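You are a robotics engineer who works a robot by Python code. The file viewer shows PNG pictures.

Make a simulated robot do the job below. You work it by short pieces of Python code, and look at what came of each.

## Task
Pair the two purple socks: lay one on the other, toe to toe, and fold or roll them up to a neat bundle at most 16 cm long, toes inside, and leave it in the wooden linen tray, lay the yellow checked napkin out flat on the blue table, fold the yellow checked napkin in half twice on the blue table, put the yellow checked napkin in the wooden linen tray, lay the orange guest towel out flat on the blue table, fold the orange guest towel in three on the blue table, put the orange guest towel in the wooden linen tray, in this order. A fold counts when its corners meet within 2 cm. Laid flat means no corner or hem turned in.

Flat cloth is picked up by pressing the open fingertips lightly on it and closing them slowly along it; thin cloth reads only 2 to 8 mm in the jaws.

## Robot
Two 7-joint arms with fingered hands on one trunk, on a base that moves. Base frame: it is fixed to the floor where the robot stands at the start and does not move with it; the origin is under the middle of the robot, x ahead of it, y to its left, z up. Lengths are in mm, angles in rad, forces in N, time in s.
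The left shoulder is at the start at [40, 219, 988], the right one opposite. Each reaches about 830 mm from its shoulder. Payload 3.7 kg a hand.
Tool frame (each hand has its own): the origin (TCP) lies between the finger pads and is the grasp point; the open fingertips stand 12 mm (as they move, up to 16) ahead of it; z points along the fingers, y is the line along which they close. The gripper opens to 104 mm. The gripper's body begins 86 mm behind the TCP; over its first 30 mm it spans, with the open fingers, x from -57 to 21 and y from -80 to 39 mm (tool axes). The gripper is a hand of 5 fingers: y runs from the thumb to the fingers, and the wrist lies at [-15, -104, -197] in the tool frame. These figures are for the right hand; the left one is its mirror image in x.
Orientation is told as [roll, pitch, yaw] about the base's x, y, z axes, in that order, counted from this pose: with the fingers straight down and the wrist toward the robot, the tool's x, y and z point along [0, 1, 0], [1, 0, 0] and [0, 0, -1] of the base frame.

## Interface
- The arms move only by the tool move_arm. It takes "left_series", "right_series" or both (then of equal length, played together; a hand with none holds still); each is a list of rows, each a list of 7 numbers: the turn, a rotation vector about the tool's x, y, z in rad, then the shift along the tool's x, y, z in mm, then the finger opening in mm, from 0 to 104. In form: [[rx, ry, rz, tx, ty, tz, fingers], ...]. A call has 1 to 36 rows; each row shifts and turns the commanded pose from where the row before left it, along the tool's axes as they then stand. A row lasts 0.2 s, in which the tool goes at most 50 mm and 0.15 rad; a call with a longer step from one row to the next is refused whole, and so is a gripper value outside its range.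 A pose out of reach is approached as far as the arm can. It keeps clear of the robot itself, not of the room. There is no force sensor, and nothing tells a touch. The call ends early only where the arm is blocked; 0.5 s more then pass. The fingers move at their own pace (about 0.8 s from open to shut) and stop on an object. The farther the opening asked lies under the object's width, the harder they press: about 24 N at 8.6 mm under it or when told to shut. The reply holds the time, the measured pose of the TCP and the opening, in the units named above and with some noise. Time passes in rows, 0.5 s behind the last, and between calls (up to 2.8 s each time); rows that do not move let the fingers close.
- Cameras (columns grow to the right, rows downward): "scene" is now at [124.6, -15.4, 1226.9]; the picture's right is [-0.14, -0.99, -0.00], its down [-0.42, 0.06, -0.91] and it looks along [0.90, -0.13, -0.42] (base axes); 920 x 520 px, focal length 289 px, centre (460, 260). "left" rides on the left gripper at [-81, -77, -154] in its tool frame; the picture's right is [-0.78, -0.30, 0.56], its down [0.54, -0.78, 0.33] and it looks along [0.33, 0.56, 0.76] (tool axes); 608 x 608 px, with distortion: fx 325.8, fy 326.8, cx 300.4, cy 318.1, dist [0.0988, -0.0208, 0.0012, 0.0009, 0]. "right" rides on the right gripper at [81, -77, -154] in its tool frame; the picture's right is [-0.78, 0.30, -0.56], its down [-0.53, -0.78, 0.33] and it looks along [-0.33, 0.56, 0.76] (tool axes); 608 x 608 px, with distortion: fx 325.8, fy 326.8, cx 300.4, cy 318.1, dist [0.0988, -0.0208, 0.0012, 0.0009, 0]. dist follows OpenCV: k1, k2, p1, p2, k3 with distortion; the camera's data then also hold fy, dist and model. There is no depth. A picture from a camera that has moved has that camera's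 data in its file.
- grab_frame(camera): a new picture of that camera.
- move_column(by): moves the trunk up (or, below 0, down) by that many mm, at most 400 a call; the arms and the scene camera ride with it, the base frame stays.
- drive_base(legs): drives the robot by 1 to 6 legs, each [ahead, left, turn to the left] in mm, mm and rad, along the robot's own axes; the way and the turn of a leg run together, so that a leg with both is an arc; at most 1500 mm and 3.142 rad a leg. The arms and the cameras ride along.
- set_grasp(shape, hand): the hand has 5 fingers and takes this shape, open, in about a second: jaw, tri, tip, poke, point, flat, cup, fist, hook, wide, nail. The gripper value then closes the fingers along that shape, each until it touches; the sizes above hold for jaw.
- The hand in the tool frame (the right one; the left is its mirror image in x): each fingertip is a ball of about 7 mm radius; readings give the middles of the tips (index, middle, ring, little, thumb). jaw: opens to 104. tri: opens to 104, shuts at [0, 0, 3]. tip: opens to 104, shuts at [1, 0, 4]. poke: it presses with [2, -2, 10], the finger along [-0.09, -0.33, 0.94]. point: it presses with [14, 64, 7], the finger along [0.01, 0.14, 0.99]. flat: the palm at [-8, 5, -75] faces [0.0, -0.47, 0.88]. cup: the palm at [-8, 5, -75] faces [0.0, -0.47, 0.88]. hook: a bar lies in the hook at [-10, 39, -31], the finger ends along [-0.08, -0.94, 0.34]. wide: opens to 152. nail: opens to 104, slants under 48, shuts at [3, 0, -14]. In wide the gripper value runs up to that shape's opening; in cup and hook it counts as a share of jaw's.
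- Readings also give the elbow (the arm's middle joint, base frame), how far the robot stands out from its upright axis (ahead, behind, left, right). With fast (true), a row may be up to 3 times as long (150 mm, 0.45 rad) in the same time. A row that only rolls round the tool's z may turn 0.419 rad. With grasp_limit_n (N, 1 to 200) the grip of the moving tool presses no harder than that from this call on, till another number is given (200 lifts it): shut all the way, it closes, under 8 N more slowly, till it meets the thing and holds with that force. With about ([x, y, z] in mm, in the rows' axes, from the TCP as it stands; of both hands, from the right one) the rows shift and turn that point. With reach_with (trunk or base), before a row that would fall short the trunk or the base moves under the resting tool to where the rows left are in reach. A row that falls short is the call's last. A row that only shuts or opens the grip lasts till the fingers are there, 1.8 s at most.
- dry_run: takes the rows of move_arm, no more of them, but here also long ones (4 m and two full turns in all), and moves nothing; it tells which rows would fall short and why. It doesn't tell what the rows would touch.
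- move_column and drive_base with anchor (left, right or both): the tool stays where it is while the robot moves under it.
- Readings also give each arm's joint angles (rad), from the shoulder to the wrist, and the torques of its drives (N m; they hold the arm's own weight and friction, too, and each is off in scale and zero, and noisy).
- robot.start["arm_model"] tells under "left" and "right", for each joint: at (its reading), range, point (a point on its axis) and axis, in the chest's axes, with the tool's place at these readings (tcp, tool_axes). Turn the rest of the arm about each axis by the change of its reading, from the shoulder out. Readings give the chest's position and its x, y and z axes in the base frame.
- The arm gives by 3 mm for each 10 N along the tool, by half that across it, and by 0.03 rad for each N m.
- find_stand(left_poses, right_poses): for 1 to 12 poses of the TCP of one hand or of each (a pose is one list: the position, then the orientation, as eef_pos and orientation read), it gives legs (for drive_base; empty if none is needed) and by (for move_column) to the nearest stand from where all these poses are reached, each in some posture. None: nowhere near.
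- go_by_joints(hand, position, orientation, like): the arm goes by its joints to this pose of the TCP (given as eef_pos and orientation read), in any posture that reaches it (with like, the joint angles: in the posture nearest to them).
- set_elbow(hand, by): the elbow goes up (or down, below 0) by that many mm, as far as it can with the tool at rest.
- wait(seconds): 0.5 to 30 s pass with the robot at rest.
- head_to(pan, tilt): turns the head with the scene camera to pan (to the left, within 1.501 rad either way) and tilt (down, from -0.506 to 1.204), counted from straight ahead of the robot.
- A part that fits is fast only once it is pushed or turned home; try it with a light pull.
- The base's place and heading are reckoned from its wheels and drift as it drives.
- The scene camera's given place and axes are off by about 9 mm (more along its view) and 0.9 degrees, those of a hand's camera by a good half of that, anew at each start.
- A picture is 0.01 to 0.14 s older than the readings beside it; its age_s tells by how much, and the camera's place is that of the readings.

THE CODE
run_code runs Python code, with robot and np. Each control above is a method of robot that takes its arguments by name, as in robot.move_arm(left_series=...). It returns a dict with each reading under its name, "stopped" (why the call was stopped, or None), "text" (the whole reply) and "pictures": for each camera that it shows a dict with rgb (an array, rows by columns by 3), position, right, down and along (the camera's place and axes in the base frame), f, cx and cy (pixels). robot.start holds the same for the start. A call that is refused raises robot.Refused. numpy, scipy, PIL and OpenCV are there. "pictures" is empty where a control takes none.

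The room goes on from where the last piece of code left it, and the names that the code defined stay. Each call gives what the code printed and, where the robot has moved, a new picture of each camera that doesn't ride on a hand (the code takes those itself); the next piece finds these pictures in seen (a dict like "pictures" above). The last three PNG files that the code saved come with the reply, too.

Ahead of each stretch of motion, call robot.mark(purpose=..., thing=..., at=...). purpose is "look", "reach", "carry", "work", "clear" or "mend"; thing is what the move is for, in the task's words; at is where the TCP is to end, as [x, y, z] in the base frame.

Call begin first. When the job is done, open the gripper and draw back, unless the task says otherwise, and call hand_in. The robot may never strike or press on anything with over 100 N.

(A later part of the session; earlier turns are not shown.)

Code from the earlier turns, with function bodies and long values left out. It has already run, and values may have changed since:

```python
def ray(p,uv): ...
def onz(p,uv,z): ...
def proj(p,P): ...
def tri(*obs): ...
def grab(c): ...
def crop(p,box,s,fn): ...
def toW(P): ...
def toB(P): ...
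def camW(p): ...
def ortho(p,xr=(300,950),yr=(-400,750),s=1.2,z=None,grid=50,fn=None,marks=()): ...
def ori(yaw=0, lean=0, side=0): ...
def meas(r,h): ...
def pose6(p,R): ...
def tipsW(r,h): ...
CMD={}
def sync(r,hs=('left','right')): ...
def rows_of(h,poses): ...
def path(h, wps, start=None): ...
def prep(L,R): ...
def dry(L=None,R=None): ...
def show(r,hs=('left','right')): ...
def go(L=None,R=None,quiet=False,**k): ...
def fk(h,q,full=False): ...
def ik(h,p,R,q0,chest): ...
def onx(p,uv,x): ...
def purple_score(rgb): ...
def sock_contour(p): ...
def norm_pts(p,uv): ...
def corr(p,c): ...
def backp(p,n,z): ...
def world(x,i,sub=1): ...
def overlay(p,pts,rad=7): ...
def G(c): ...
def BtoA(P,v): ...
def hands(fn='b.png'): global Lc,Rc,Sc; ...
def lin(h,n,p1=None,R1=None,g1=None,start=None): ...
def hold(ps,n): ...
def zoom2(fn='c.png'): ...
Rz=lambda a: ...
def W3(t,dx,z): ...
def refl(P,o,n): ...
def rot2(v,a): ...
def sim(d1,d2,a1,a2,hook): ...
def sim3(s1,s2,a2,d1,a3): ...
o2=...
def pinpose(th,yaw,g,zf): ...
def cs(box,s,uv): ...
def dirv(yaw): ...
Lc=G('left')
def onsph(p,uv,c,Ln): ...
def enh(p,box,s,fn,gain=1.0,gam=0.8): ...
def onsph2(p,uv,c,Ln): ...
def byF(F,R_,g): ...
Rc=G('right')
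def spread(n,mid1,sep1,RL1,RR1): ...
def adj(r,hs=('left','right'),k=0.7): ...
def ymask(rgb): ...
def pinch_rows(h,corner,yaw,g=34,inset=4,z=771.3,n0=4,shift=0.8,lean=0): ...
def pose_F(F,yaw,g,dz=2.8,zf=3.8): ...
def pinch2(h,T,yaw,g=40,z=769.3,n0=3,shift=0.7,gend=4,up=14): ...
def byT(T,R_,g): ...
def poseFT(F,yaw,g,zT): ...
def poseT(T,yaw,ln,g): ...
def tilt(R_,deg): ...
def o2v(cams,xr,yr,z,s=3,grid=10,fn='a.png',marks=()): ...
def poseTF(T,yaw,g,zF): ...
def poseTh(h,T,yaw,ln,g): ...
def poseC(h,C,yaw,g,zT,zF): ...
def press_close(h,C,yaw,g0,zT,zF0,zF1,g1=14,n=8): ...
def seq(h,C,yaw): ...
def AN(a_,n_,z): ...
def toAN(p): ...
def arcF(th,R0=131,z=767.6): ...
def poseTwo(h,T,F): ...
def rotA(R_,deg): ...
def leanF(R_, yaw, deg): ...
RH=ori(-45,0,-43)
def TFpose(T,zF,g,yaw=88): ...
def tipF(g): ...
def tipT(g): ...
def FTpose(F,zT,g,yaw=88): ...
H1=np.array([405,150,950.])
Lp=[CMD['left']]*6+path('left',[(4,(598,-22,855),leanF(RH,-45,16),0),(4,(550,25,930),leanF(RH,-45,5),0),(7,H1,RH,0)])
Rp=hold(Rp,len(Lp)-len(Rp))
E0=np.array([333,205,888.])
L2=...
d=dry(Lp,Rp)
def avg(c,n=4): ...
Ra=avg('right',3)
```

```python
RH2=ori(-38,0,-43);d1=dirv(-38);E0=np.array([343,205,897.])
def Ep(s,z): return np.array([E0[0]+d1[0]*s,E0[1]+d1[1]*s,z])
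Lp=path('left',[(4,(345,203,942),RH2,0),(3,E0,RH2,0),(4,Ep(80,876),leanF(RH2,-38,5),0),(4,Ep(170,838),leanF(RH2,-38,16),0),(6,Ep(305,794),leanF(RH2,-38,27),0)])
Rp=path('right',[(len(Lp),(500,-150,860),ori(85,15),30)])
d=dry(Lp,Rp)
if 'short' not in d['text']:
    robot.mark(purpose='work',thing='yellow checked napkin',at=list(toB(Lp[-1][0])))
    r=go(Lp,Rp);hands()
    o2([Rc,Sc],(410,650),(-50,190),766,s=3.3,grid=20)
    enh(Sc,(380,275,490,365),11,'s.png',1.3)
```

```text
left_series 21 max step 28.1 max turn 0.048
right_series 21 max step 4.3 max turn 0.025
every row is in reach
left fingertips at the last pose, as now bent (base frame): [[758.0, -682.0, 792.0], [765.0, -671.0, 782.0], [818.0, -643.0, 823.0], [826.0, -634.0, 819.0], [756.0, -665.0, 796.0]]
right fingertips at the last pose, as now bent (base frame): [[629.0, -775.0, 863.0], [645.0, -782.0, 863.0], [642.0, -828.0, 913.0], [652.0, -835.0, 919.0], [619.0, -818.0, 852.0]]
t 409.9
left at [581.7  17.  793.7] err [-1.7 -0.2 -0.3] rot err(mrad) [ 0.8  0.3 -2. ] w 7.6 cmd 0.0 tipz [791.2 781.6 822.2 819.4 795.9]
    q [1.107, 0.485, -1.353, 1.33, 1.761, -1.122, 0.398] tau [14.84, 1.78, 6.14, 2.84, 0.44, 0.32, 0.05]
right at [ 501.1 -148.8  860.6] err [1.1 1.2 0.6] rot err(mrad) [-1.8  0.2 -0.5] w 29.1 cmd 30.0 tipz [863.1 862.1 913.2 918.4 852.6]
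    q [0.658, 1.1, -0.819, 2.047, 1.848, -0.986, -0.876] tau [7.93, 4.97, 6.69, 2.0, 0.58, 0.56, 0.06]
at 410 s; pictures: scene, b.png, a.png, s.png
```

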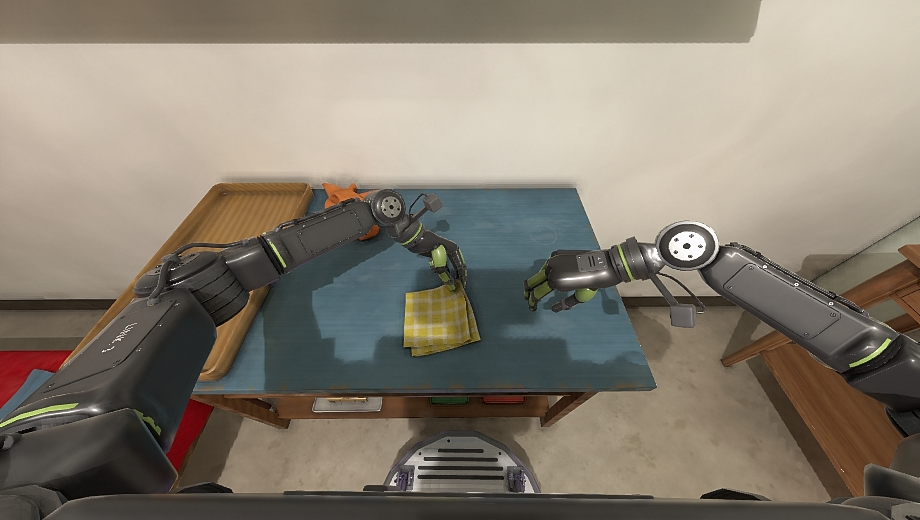

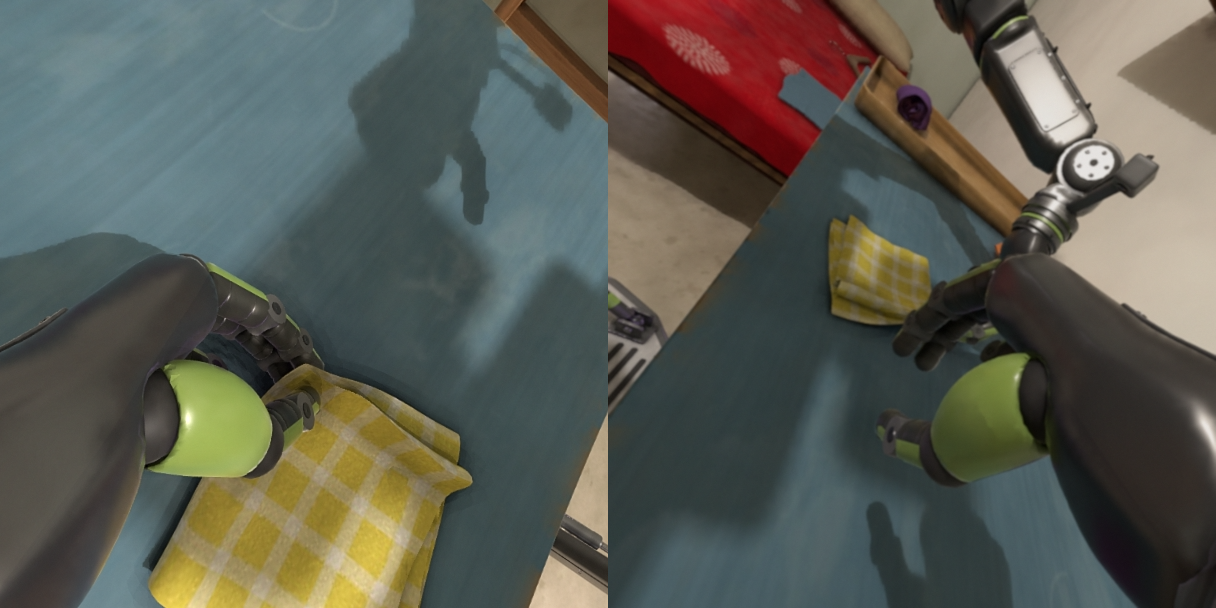

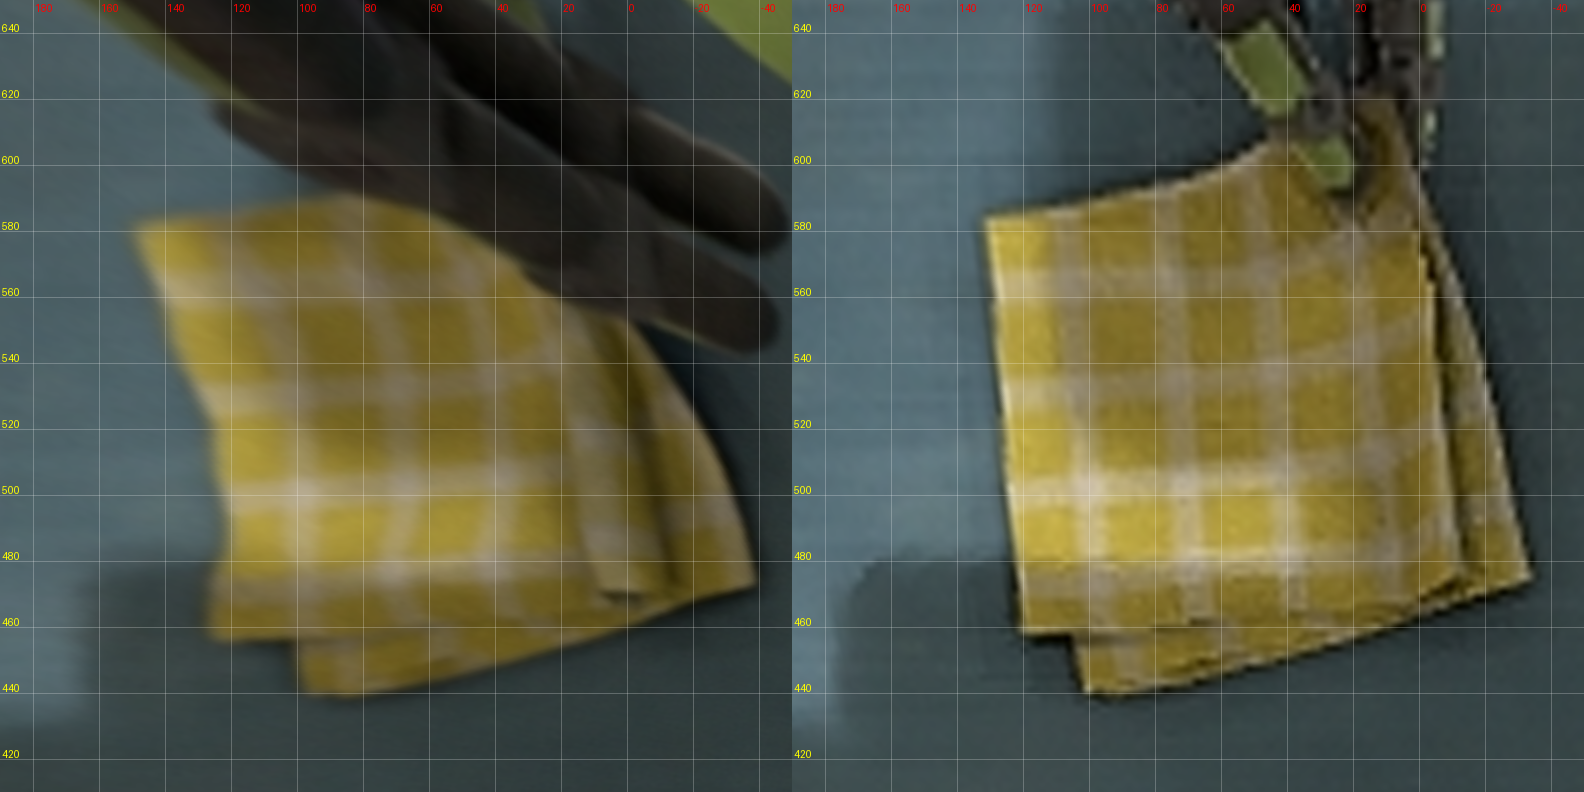

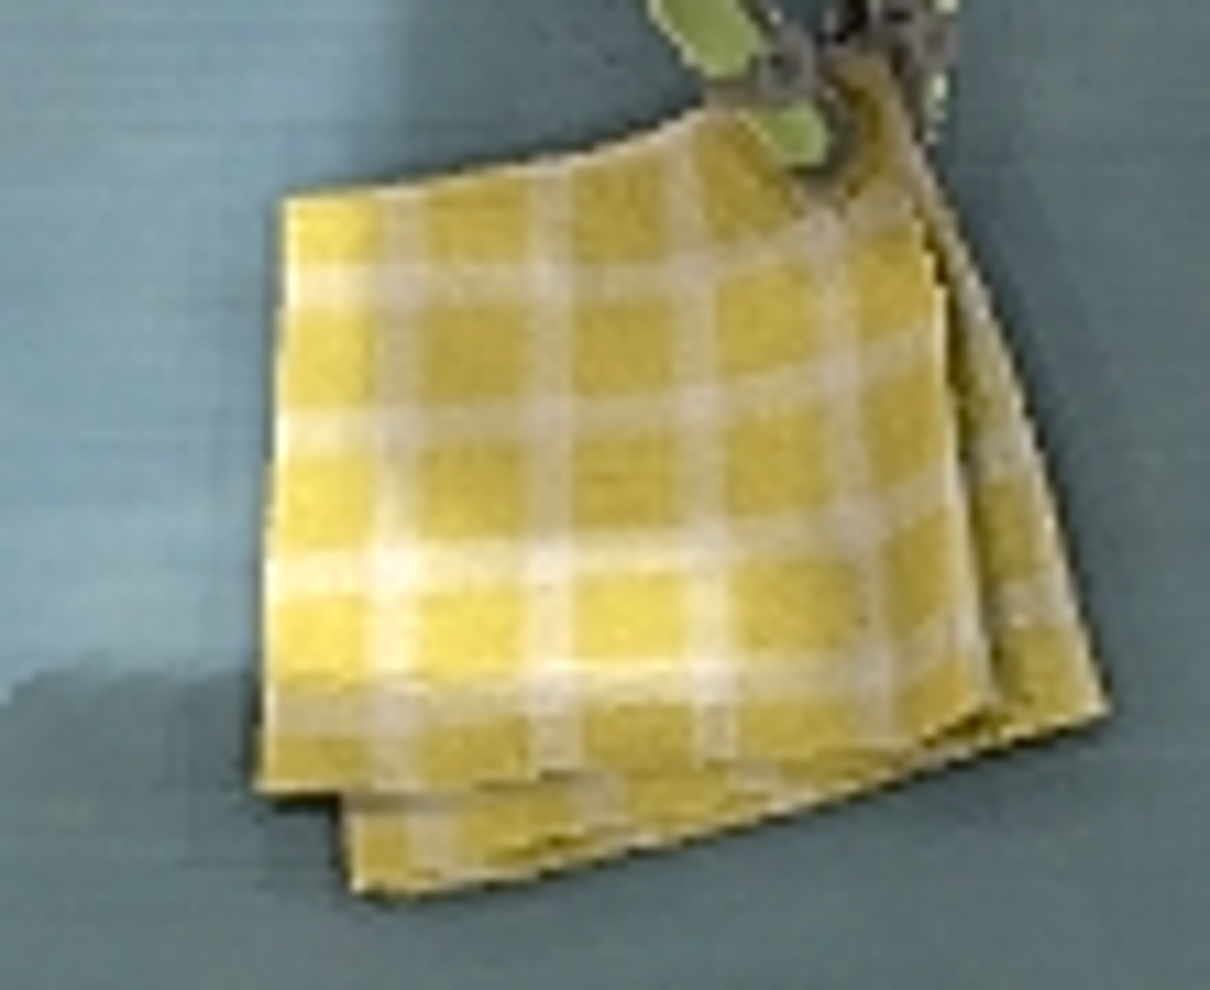

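```python
pL,RL,_=CMD['left']
Lp=path('left',[(2,pL+[0,0,-2],RL,14),(3,pL+d1*26+[0,0,3],leanF(RH2,-38,22),24),(3,pL+d1*22+[0,0,45],leanF(ori(-32,0,-32),-32,10),30),(7,(590,110,835),ori(-5,14),36)])
Rp=[CMD['right']]*6+path('right',[(9,(488,5,830),ori(100,14),30)])
d=dry(Lp,Rp)
if 'short' not in d['text']:
    robot.mark(purpose='clear',thing='yellow checked napkin',at=list(toB(Lp[-1][0])))
    r=go(Lp,Rp);hands()
    o2([Rc,Lc],(410,650),(-60,180),766,s=3.3,grid=20)
```

```text
left_series 15 max step 20.9 max turn 0.121
right_series 15 max step 22.4 max turn 0.029
every row is in reach
left fingertips at the last pose, as now bent (base frame): [[803.0, -595.0, 834.0], [809.0, -580.0, 833.0], [789.0, -552.0, 897.0], [792.0, -540.0, 901.0], [792.0, -581.0, 833.0]]
right fingertips at the last pose, as now bent (base frame): [[662.0, -625.0, 832.0], [680.0, -628.0, 832.0], [689.0, -672.0, 883.0], [700.0, -677.0, 889.0], [664.0, -670.0, 822.0]]
t 413.8
left at [588.8 111.8 835. ] err [-1.2  1.8 -0. ] rot err(mrad) [-3.4  5.7  2.3] w 34.8 cmd 36.0 tipz [836.9 837.1 886.6 892.5 826.3]
    q [1.119, 0.77, -1.545, 2.224, 0.257, -1.391, 1.47] tau [11.96, 1.22, 5.55, 2.75, -1.1, 0.16, 0.06]
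right at [489.5   7.9 829.4] err [ 1.5  2.9 -0.6] rot err(mrad) [-3.9 -2.7 -3.8] w 29.1 cmd 30.0 tipz [831.4 830.5 882.4 887.7 821.8]
    q [0.82, 0.606, -1.059, 1.913, 1.569, -1.079, -0.74] tau [9.31, 1.47, 7.09, 2.95, 0.58, 0.71, 0.01]
at 414 s; pictures: scene, b.png, a.png
```

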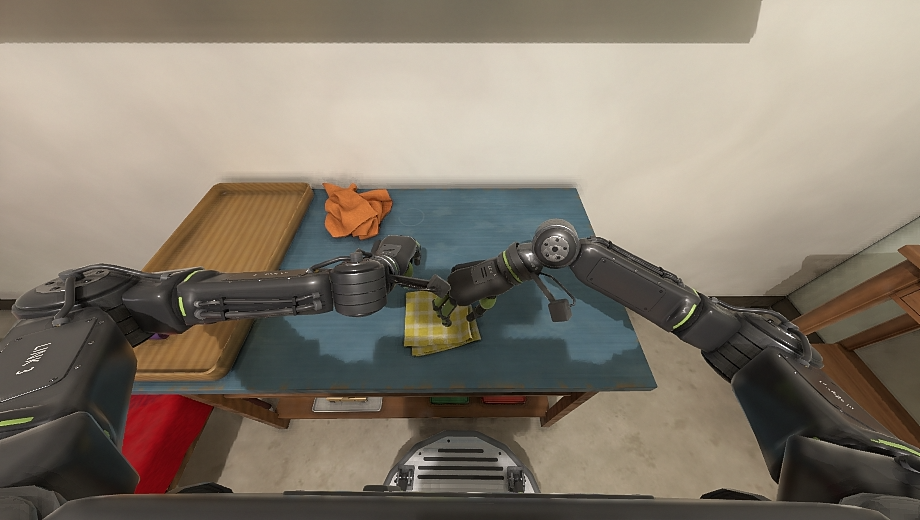

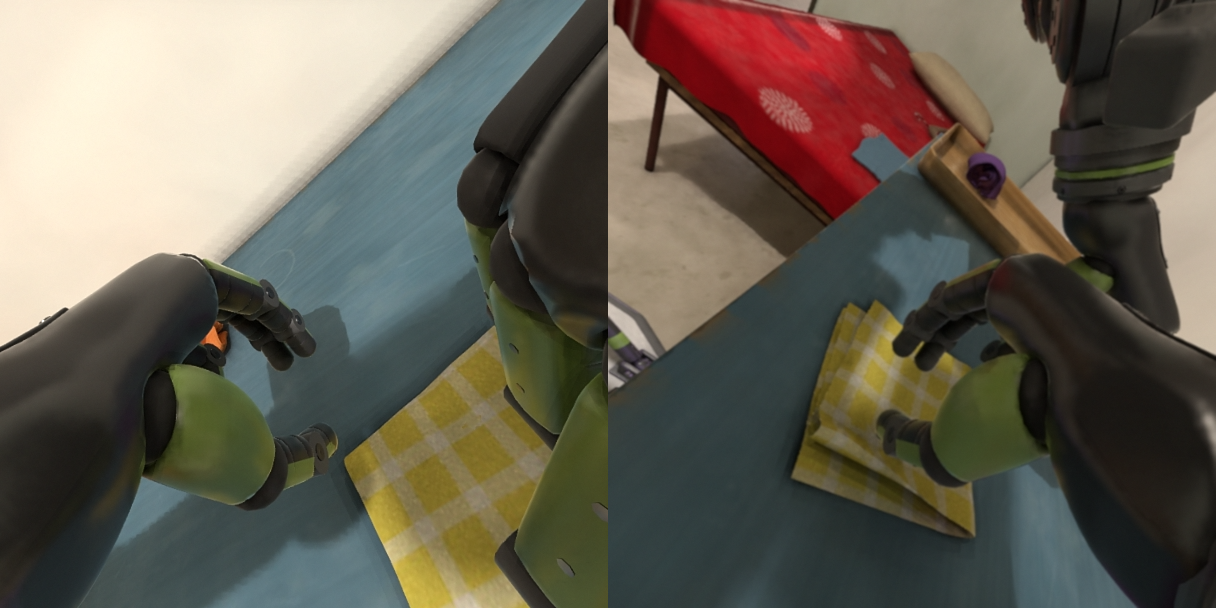

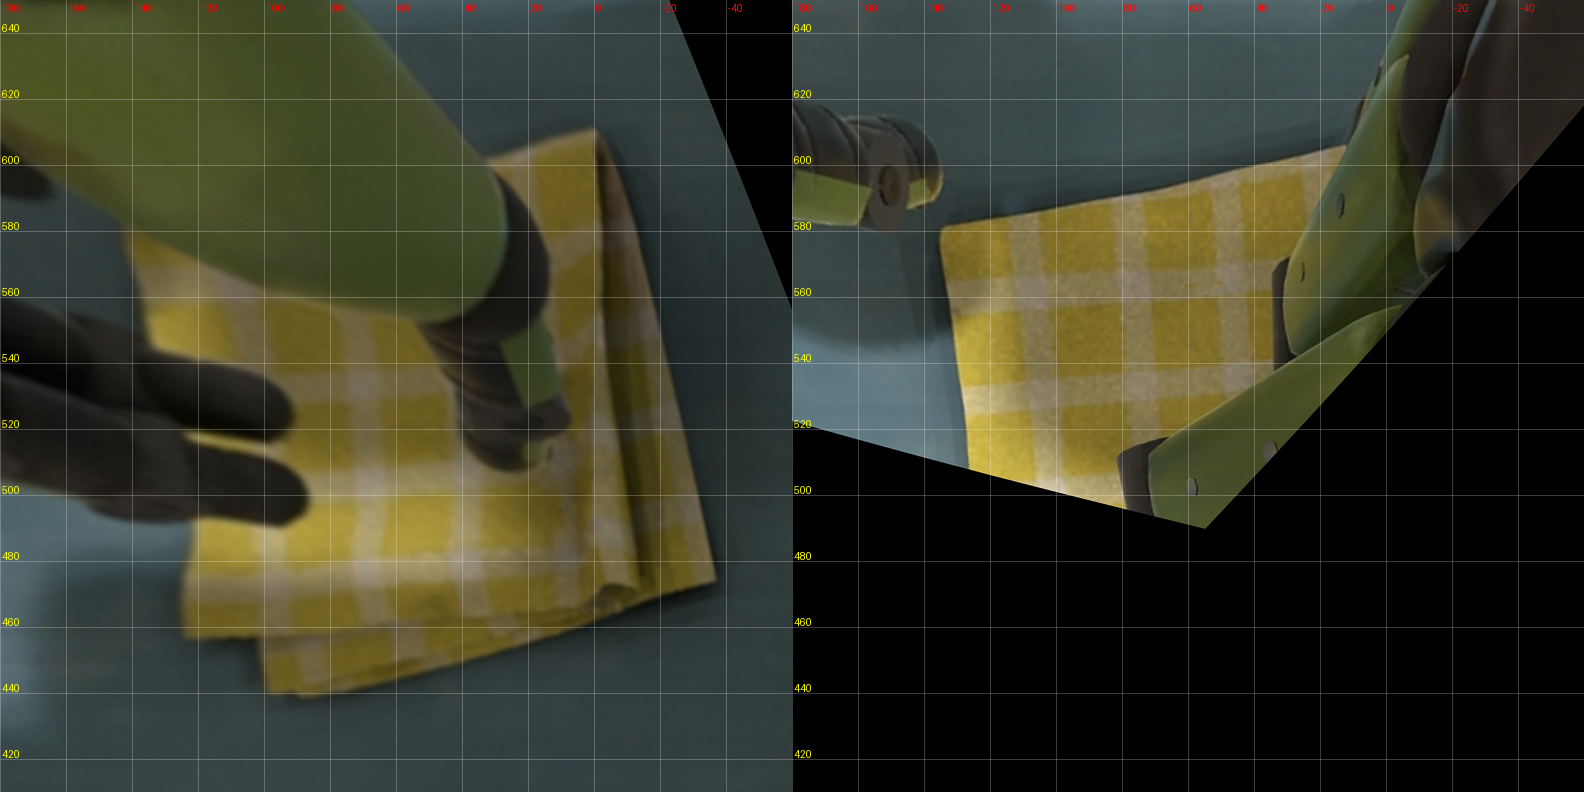

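```python
enh(Rc,(170,280,390,550),5,'c.png',1.7)
enh(Sc,(390,275,495,365),11,'s.png',1.3)
enh(Lc,(320,310,530,608),4,'a.png',1.3)
print(Lc['position'],Rc['position'])
```

```text
[483.1  43.7 961.9] [ 427.1 -109.1  960.3]
at 414 s; pictures: c.png, s.png, a.png
```

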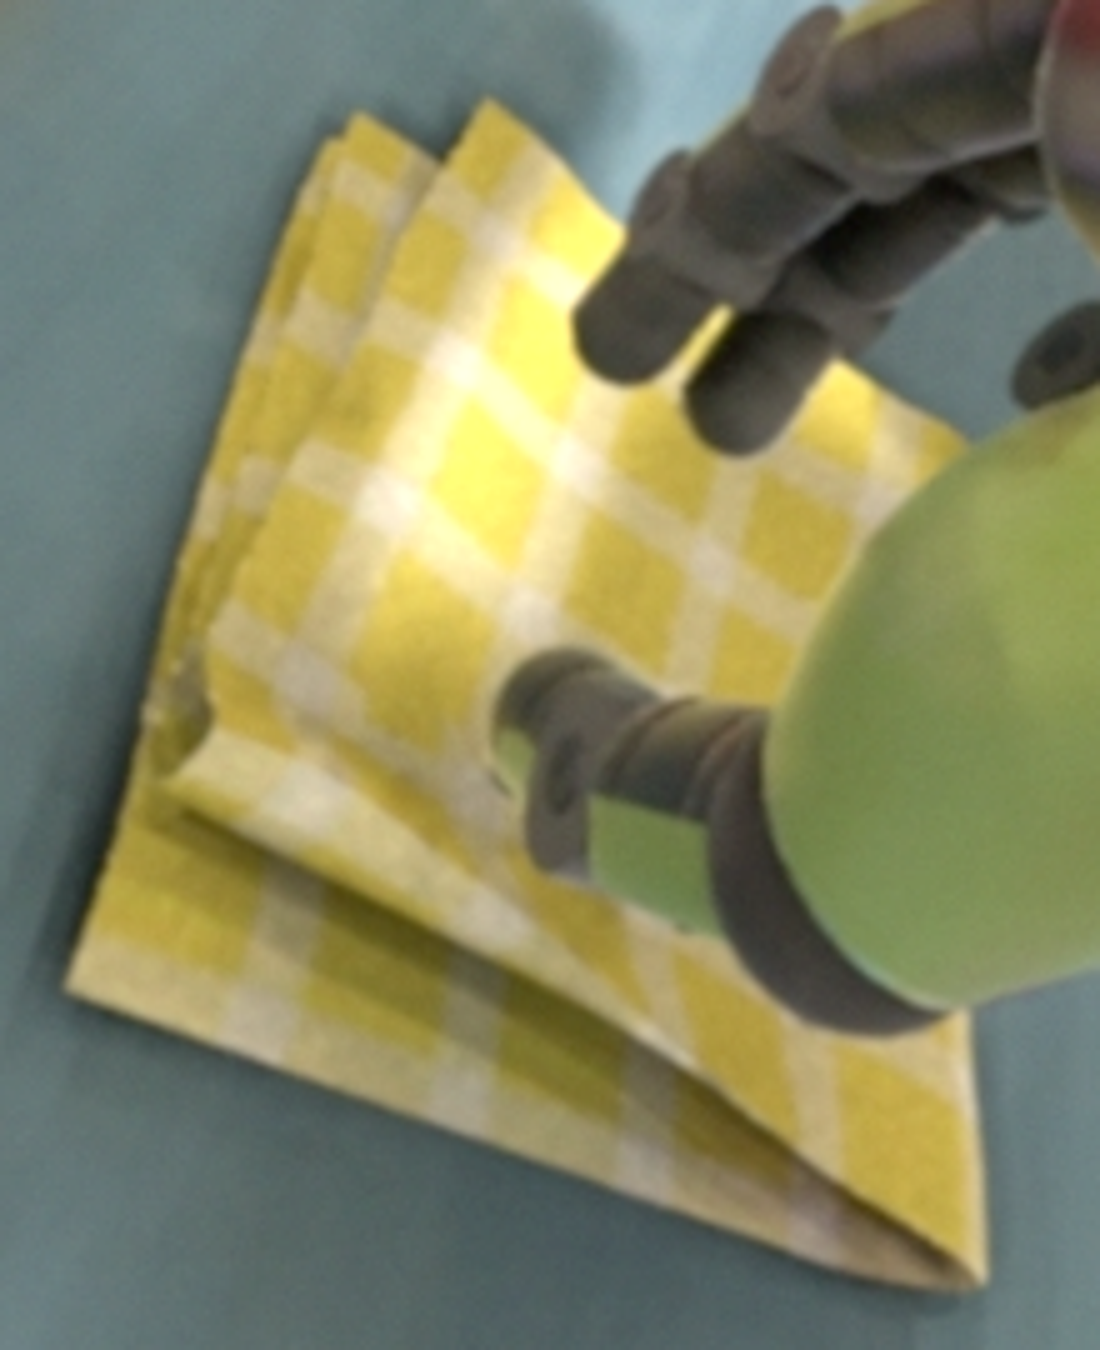

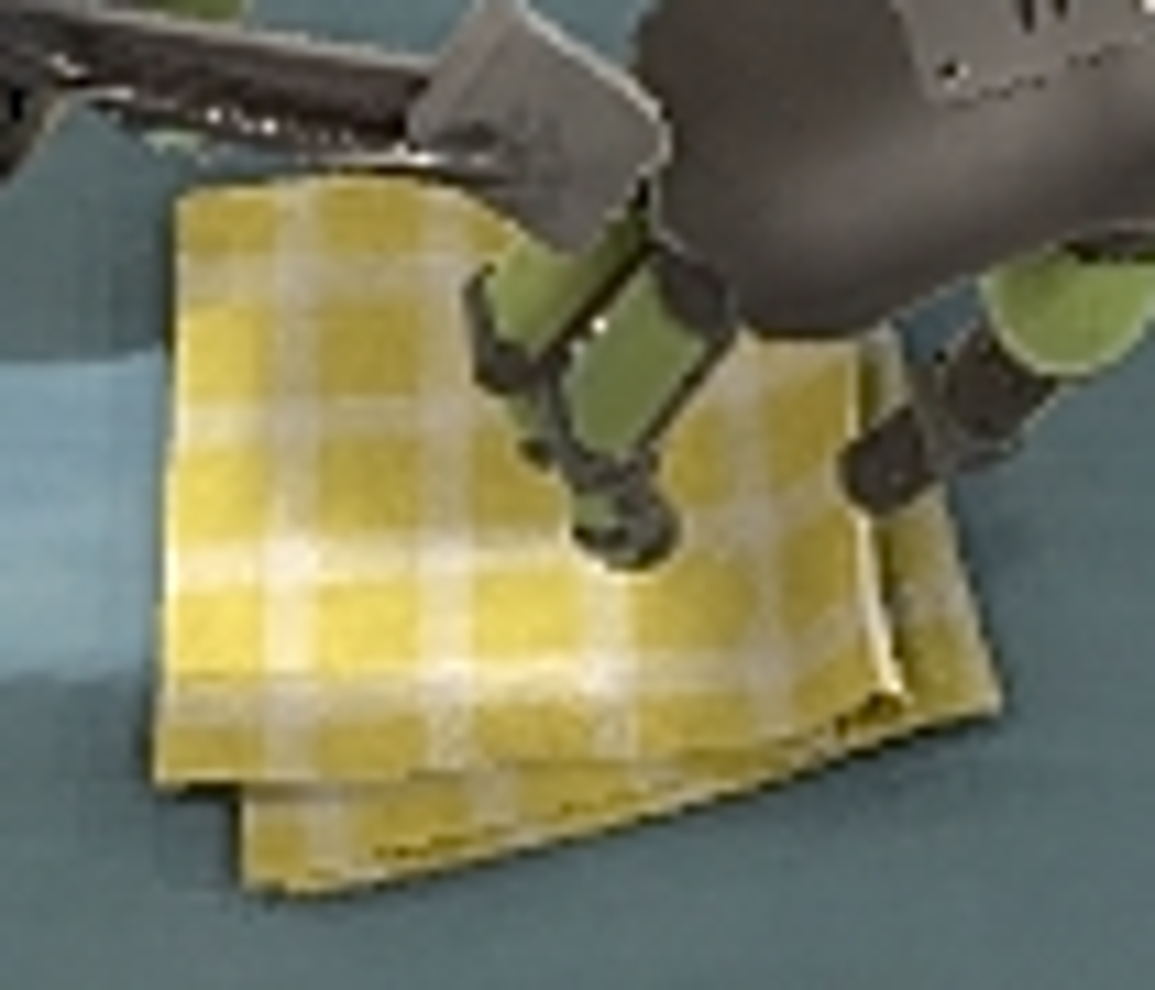

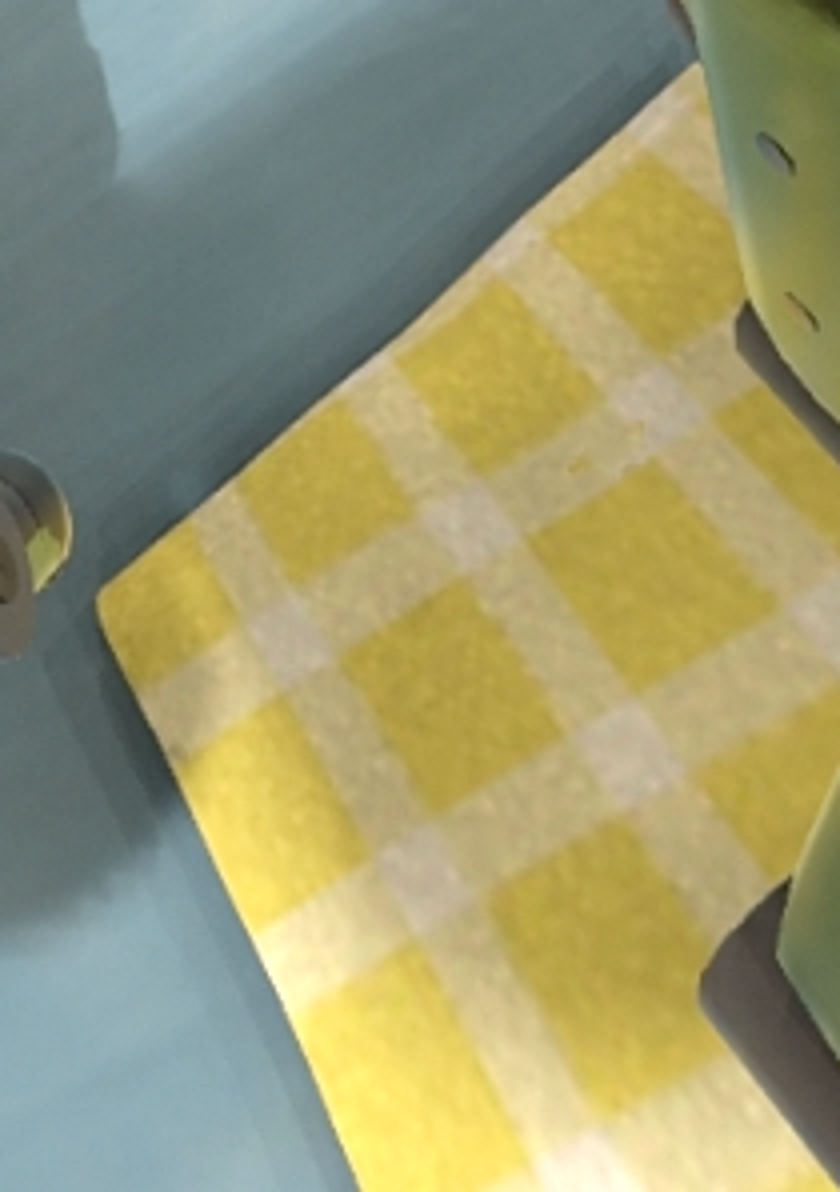

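```python
br=(170,280,390,550);bs=(390,275,495,365);bl=(320,310,530,608)
for nm,a,b in [('loop end R',(165,780),(905,695)),('loop end L',(215,728),(875,688)),('loop c1',(310,795),(875,625)),('lower end',(68,990),(1000,708)),('LT',(488,98),(155,778)),('LB',(360,113),(245,885)),('RB',(330,143),(285,895)),('s4c1',(315,680),(770,675))]:
    X,e=tri((Rc,cs(br,5,a)),(Sc,cs(bs,11,b)));print(nm,X.round(1),e)
for nm,a,b in [('s1c4',(290,640),(875,500)),('s1c3',(420,875),(730,405)),('s2c3',(630,755),(712,565))]:
    X,e=tri((Lc,cs(bl,4,a)),(Rc,cs(br,5,b)));print(nm,X.round(1),e)
for nm,a,b in [('crest end',(100,600),(178,203)),('s1c4',(290,640),(297,278)),('s1c3',(420,875),(293,425)),('s2c4',(475,520),(440,278))]:
    X,e=tri((Lc,cs(bl,4,a)),(Sc,cs(bs,11,b)));print(nm,X.round(1),e)
```

```text
loop end R [470.8 -17.2 775.9] [1.3, 1.3]
loop end L [471.1 -11.4 779.9] [0.6, 0.6]
loop c1 [484.4 -11.3 779.4] [0.4, 0.4]
lower end [476.1 -35.1 760.9] [0.1, 0.1]
LT [456.8 117.9 771.2] [0.3, 0.3]
LB [440.7 101.  763.6] [0.1, 0.1]
RB [440.2  94.2 760.2] [0.0, 0.0]
s4c1 [480.8   8.  767. ] [1.2, 1.2]
s1c4 [560.1 106.  768.9] [0.4, 0.4]
s1c3 [529.5 105.2 763.7] [1.8, 1.8]
s2c3 [534.8  74.2 761.5] [1.2, 1.2]
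crest end [571.9 126.8 781.1] [0.3, 0.3]
s1c4 [553.7 101.1 783.4] [0.4, 0.4]
s1c3 [529.  101.5 770.4] [1.2, 1.2]
s2c4 [561.5  74.5 770.2] [0.1, 0.1]
at 414 s; pictures: none, as the robot has not moved
```

```python
def LT_(T,yaw=-35,ln=16,g=30): return poseTh('left',T,yaw,ln,g)
def RT_(T,yaw=98,ln=14,g=24): return poseTh('right',T,yaw,ln,g)
Lp=path('left',[(5,)+LT_((588,111,805)),(2,)+LT_((585,110,787.5)),(2,)+LT_((576,108,783)),(2,)+LT_((567,106,776.5)),(2,)+LT_((563,105,773.5))])
Rp=path('right',[(5,)+RT_((486,-2,803)),(2,)+RT_((486,-4,788)),(2,)+RT_((488,-13,784)),(2,)+RT_((490,-21,777)),(2,)+RT_((491,-25,773.5))])
Lp=hold(Lp,1);Rp=hold(Rp,1)
Lp+=path('left',[(4,)+LT_((570,112,820))],start=Lp[-1]);Rp+=path('right',[(4,)+RT_((492,-32,820))],start=Rp[-1])
d=dry(Lp,Rp)
if 'short' not in d['text']:
    robot.mark(purpose='work',thing='yellow checked napkin',at=list(toB(Lp[12][0])))
    r=go(Lp,Rp);hands()
    o2([Rc,Lc],(410,650),(-60,180),766,s=3.3,grid=20)
    enh(Sc,(390,275,495,365),11,'s.png',1.3)
```

```text
left_series 18 max step 14.5 max turn 0.105
right_series 18 max step 14.3 max turn 0.007
every row is in reach
left fingertips at the last pose, as now bent (base frame): [[798.0, -617.0, 832.0], [811.0, -607.0, 832.0], [798.0, -558.0, 880.0], [805.0, -550.0, 886.0], [776.0, -571.0, 819.0]]
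right fingertips at the last pose, as now bent (base frame): [[659.0, -644.0, 830.0], [676.0, -647.0, 830.0], [684.0, -692.0, 881.0], [695.0, -697.0, 887.0], [659.0, -689.0, 820.0]]
t 418.3
left at [586.6 101.8 829.3] err [-0.3  1.1  0.2] rot err(mrad) [-7.3  3.  -2.3] w 30.6 cmd 30.0 tipz [831.9 831.3 879.9 884.8 819.9]
    q [1.185, 0.956, -1.625, 2.154, 0.401, -0.726, 1.044] tau [10.98, 2.21, 6.55, 2.93, -0.77, 0.39, 0.05]
right at [492.  -12.1 828.1] err [2.  2.4 0.3] rot err(mrad) [-2.9  3.5 -1.5] w 24.0 cmd 24.0 tipz [828.5 829.  880.9 886.2 820.1]
    q [0.801, 0.672, -1.045, 1.93, 1.595, -1.059, -0.763] tau [9.59, 1.78, 6.0, 2.73, 0.51, 0.59, 0.09]
at 418 s; pictures: scene, b.png, a.png, s.png
```

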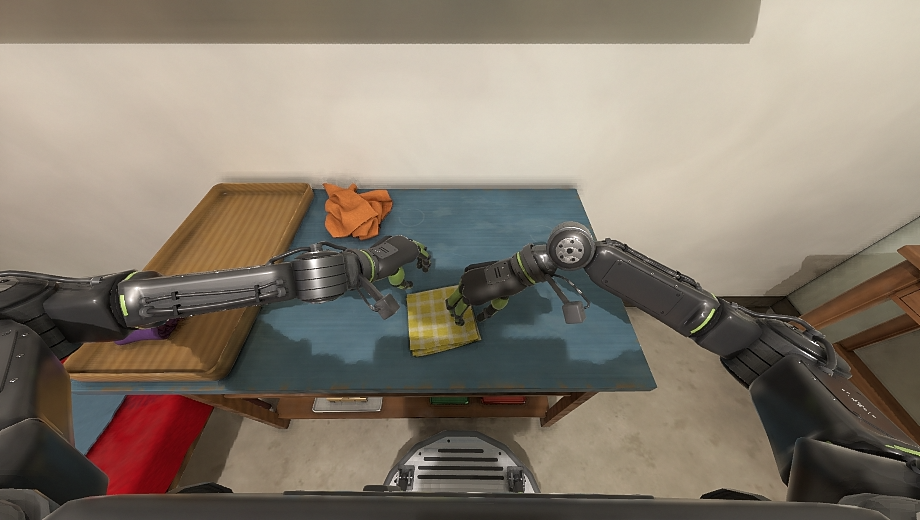

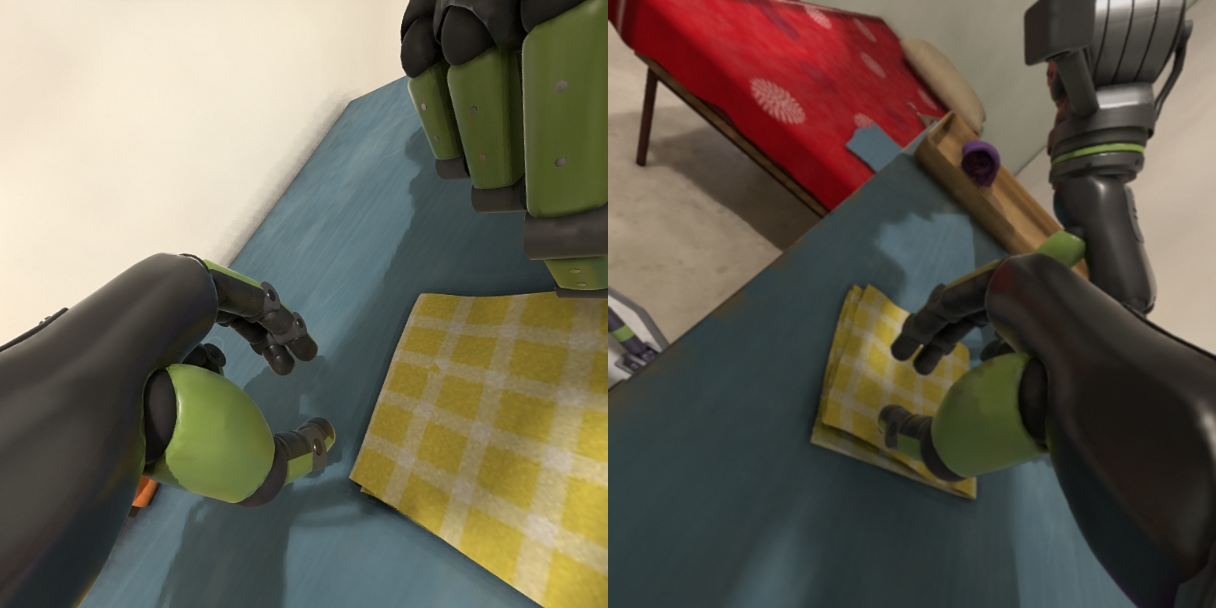

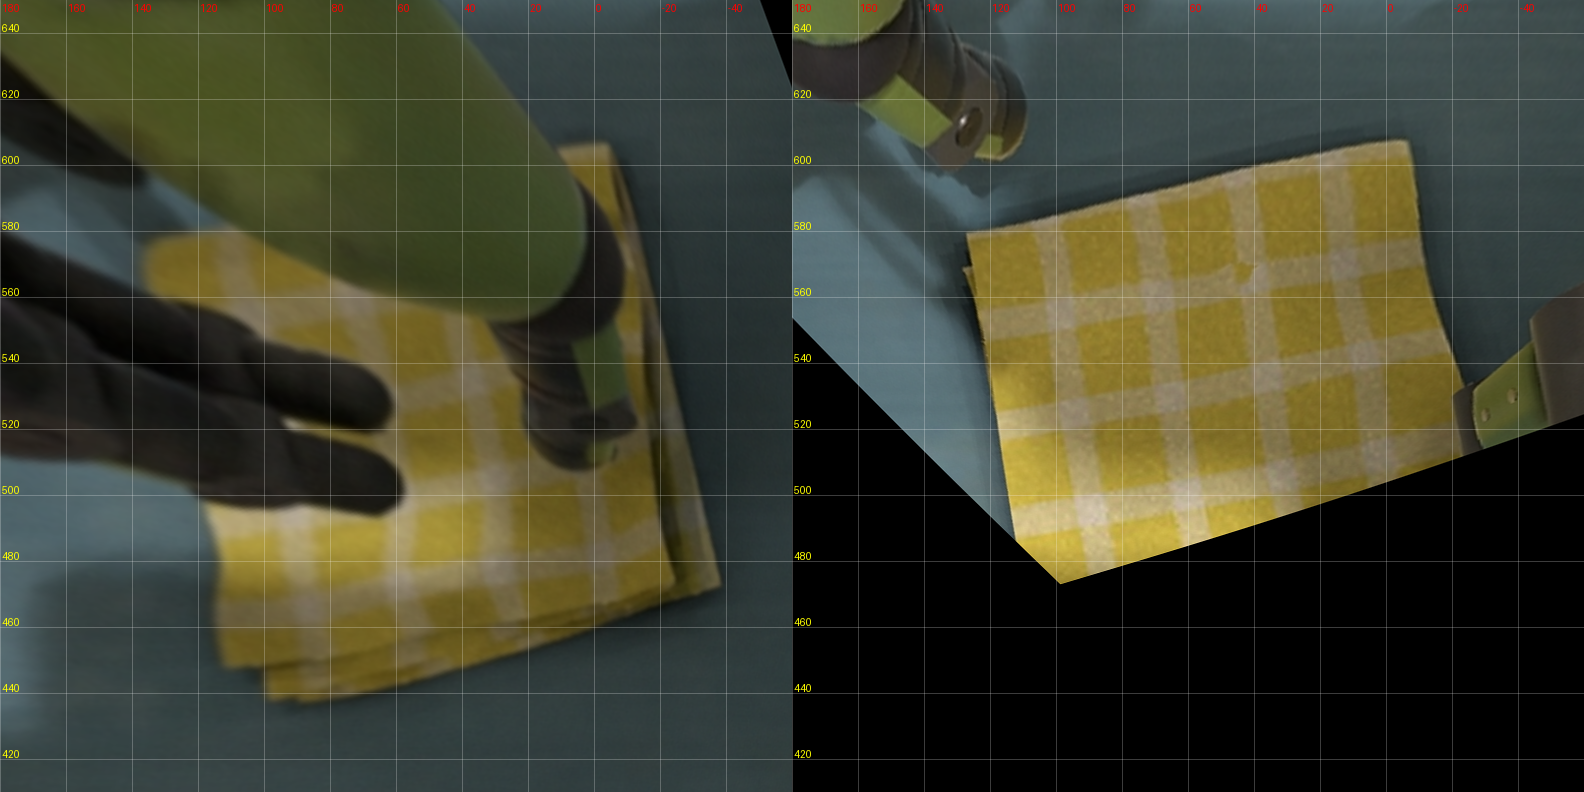

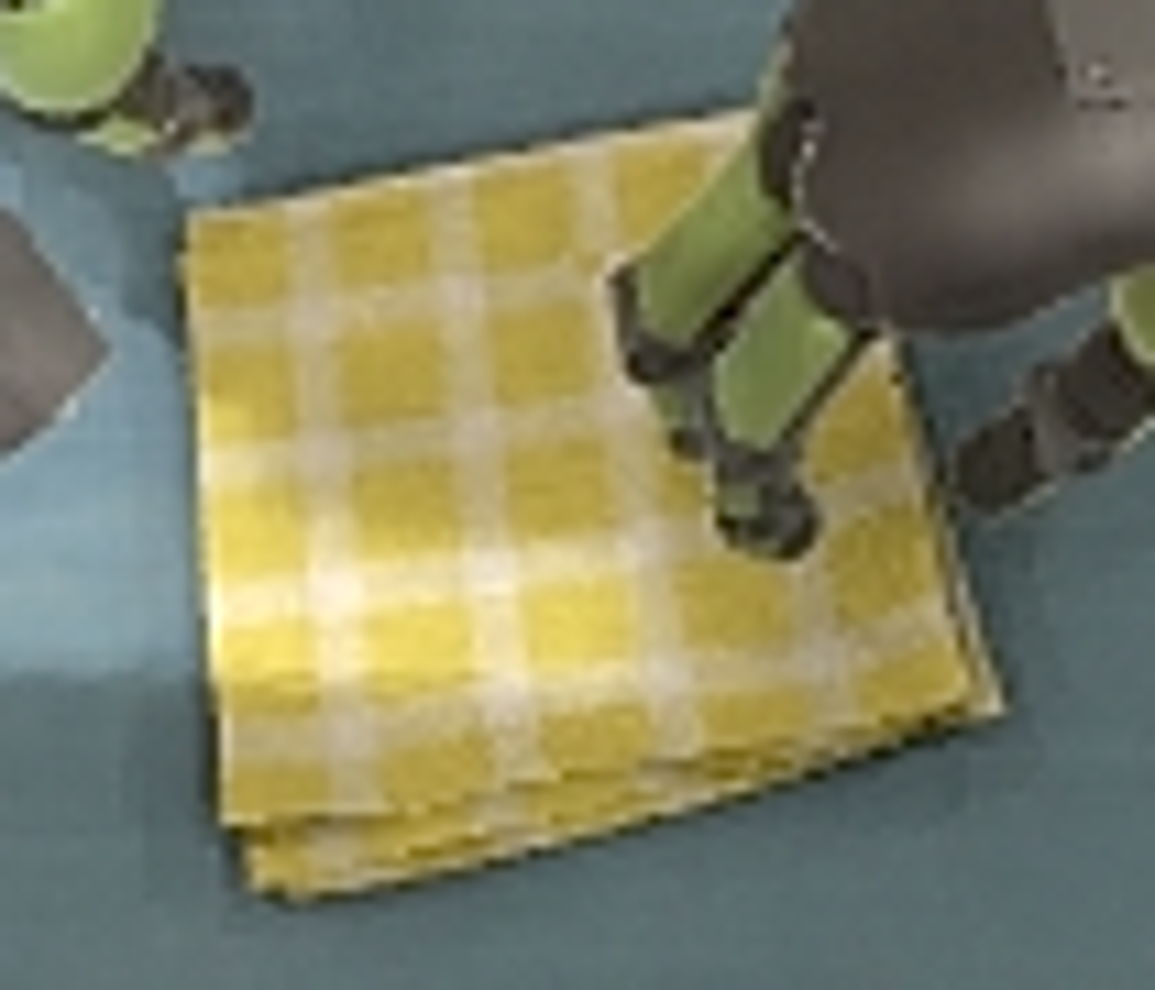

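```python
Ra=avg('right',3);Sa=avg('scene',3)
br=(215,270,290,345);bs=(400,335,430,362)
enh(Ra,br,12,'c.png',1.8);enh(Sa,bs,30,'s.png',1.4)
enh(Lc,(335,420,455,560),7,'a.png',1.5)
```

```text
at 418 s; pictures: c.png, s.png, a.png
```

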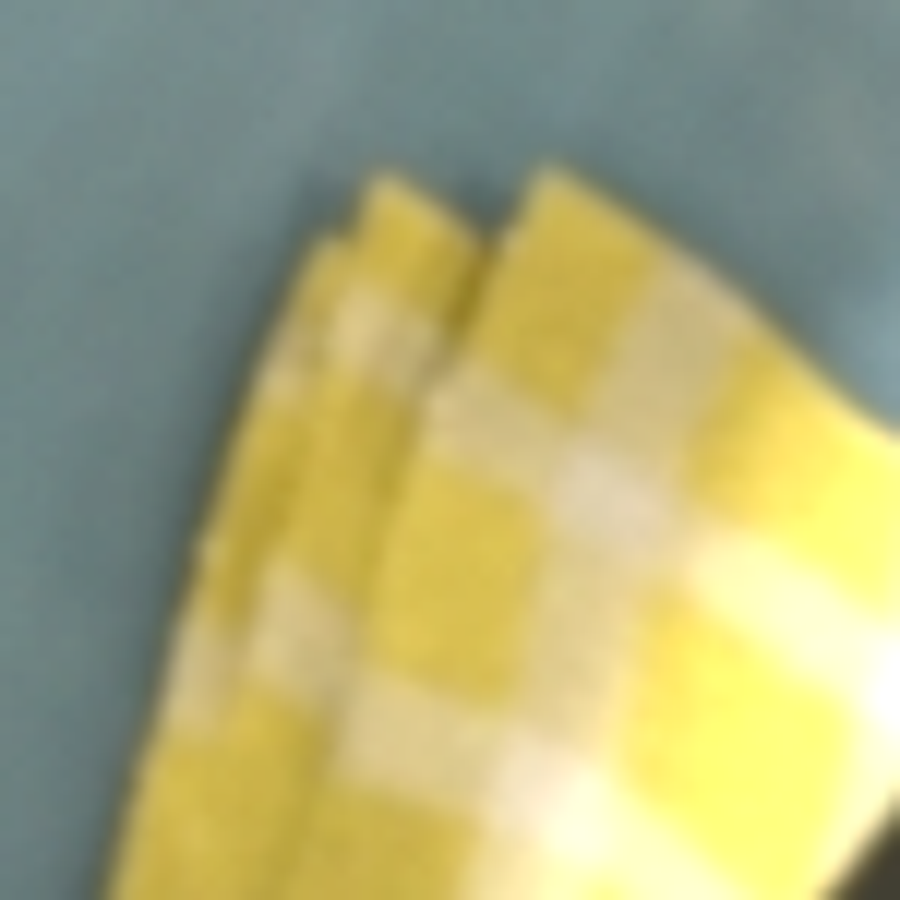

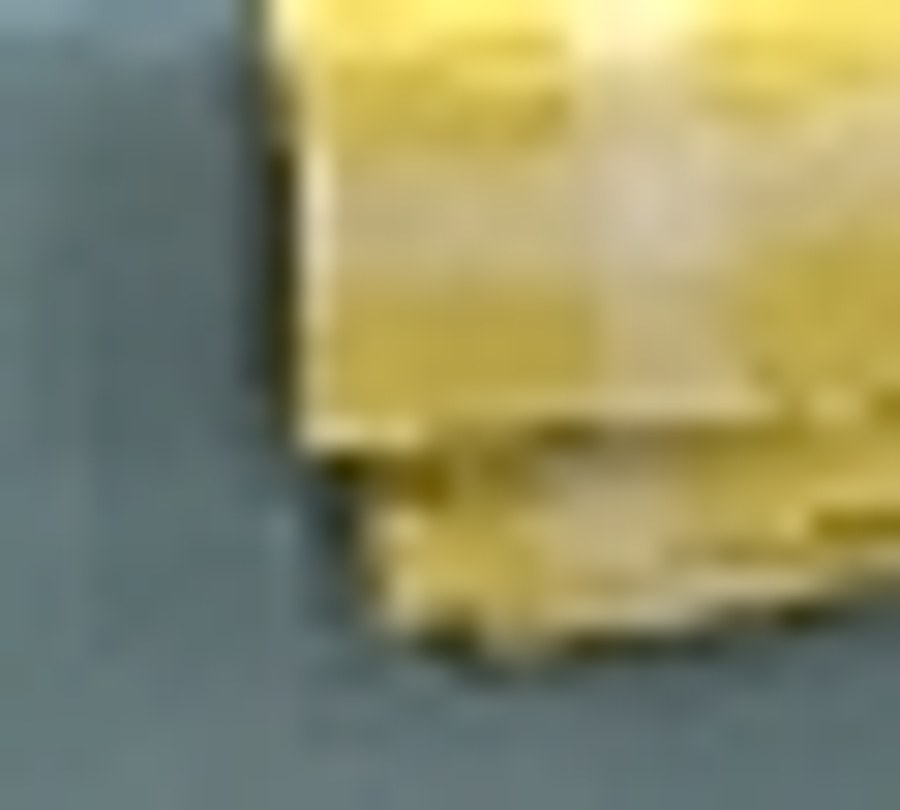

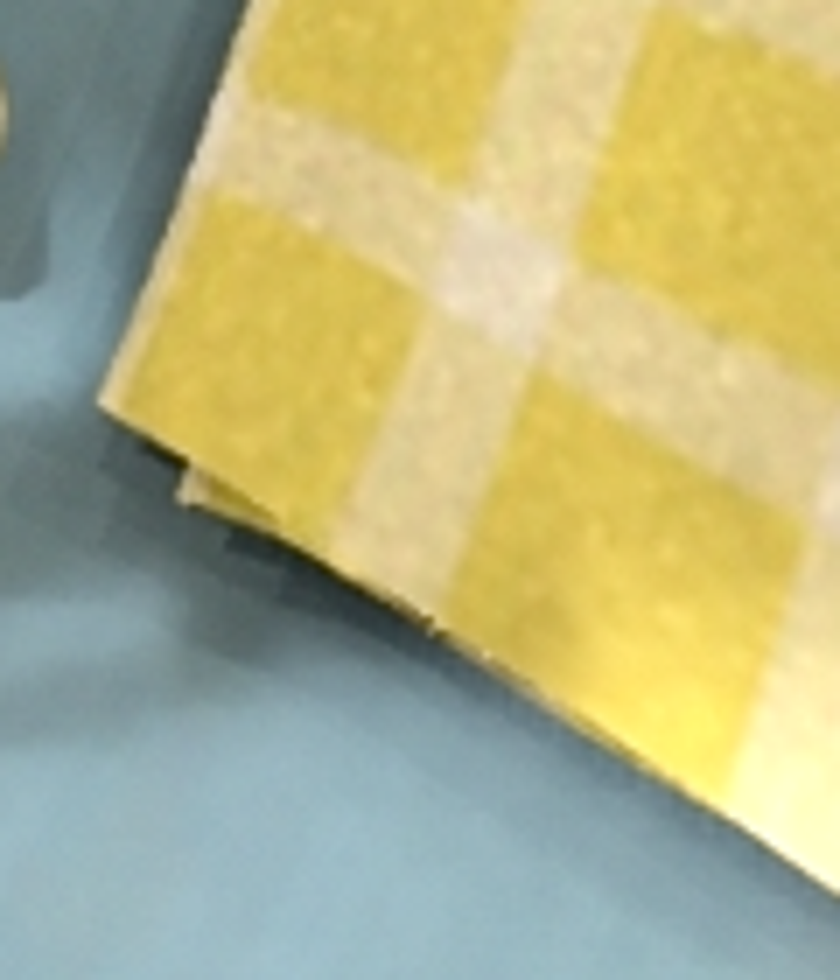

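```python
C={}
for nm,a,b in [('LT',(548,160),(292,448)),('LB',(382,168),(385,635)),('RB',(325,237),(490,668))]:
    X,e=tri((Ra,cs(br,12,a)),(Sa,cs(bs,30,b)));print(nm,X.round(1),e);C[nm]=X
for a,b in [('LT','LB'),('LT','RB'),('LB','RB')]: print(a,b,np.linalg.norm(C[a]-C[b]).round(1))
bl=(335,420,455,560)
print(tri((Lc,cs(bl,7,(98,403))),(Sc,cs((390,275,495,365),11,(187,215)))),onz(Lc,cs(bl,7,(178,500)),764))
```

```text
LT [448.1 105.9 771.7] [0.8, 0.8]
LB [438.6  99.6 765.7] [0.4, 0.4]
RB [438.1  93.2 762.2] [0.0, 0.0]
LT LB 12.9
LT RB 18.8
LB RB 7.3
(array([571.3, 125.4, 777.9]), [0.3, 0.3]) [569.4 128.6 764. ]
at 418 s; pictures: none, as the robot has not moved
```

```python
def LT2(T): return poseTh('left',T,-78,22,24)
def RT2(T): return poseTh('right',T,100,22,24)
Lp=path('left',[(7,)+LT2((464,128,800)),(3,)+LT2((460,120,771.5)),(4,)+LT2((454,102.5,771.5)),(1,None,None,None),(2,)+LT2((456,112,778)),(4,)+LT2((470,125,825))])
Rp=path('right',[(5,)+RT2((486,-48,795)),(5,)+RT2((485,-40.5,770)),(5,None,None,None),(2,)+RT2((485,-48,778)),(4,)+RT2((490,-75,820))])
d=dry(Lp,Rp)
if 'short' not in d['text']:
    robot.mark(purpose='work',thing='yellow checked napkin',at=list(toB(Lp[13][0])))
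    r=go(Lp,Rp);hands()
    o2([Rc,Lc],(410,650),(-60,180),766,s=3.3,grid=20)
    enh(Sc,(390,275,495,365),11,'s.png',1.3)
```

```text
left_series 21 max step 23.0 max turn 0.108
right_series 21 max step 15.2 max turn 0.029
every row is in reach
left fingertips at the last pose, as now bent (base frame): [[675.0, -567.0, 840.0], [691.0, -569.0, 840.0], [714.0, -522.0, 883.0], [727.0, -521.0, 889.0], [689.0, -526.0, 824.0]]
right fingertips at the last pose, as now bent (base frame): [[640.0, -688.0, 834.0], [658.0, -691.0, 834.0], [666.0, -740.0, 880.0], [678.0, -745.0, 886.0], [643.0, -726.0, 821.0]]
t 423.0
left at [472.8 111.4 835.2] err [-1.1  2.3 -0. ] rot err(mrad) [-3.5  6.8 -2.6] w 24.1 cmd 24.0 tipz [839.  839.2 883.3 888.7 824.5]
    q [1.897, 0.991, -2.56, 2.166, 0.435, 0.208, 0.754] tau [8.92, -1.62, 5.26, 1.51, 0.01, 0.69, 0.08]
right at [486.8 -56.8 831.6] err [-0.8  2.   1.4] rot err(mrad) [-3.1  0.4 -2. ] w 24.0 cmd 24.0 tipz [834.6 835.2 881.2 886.  821.2]
    q [0.684, 0.806, -0.925, 1.902, 1.859, -1.059, -1.059] tau [9.12, 2.66, 6.8, 2.72, 0.81, 0.36, 0.0]
at 423 s; pictures: scene, b.png, a.png, s.png
```

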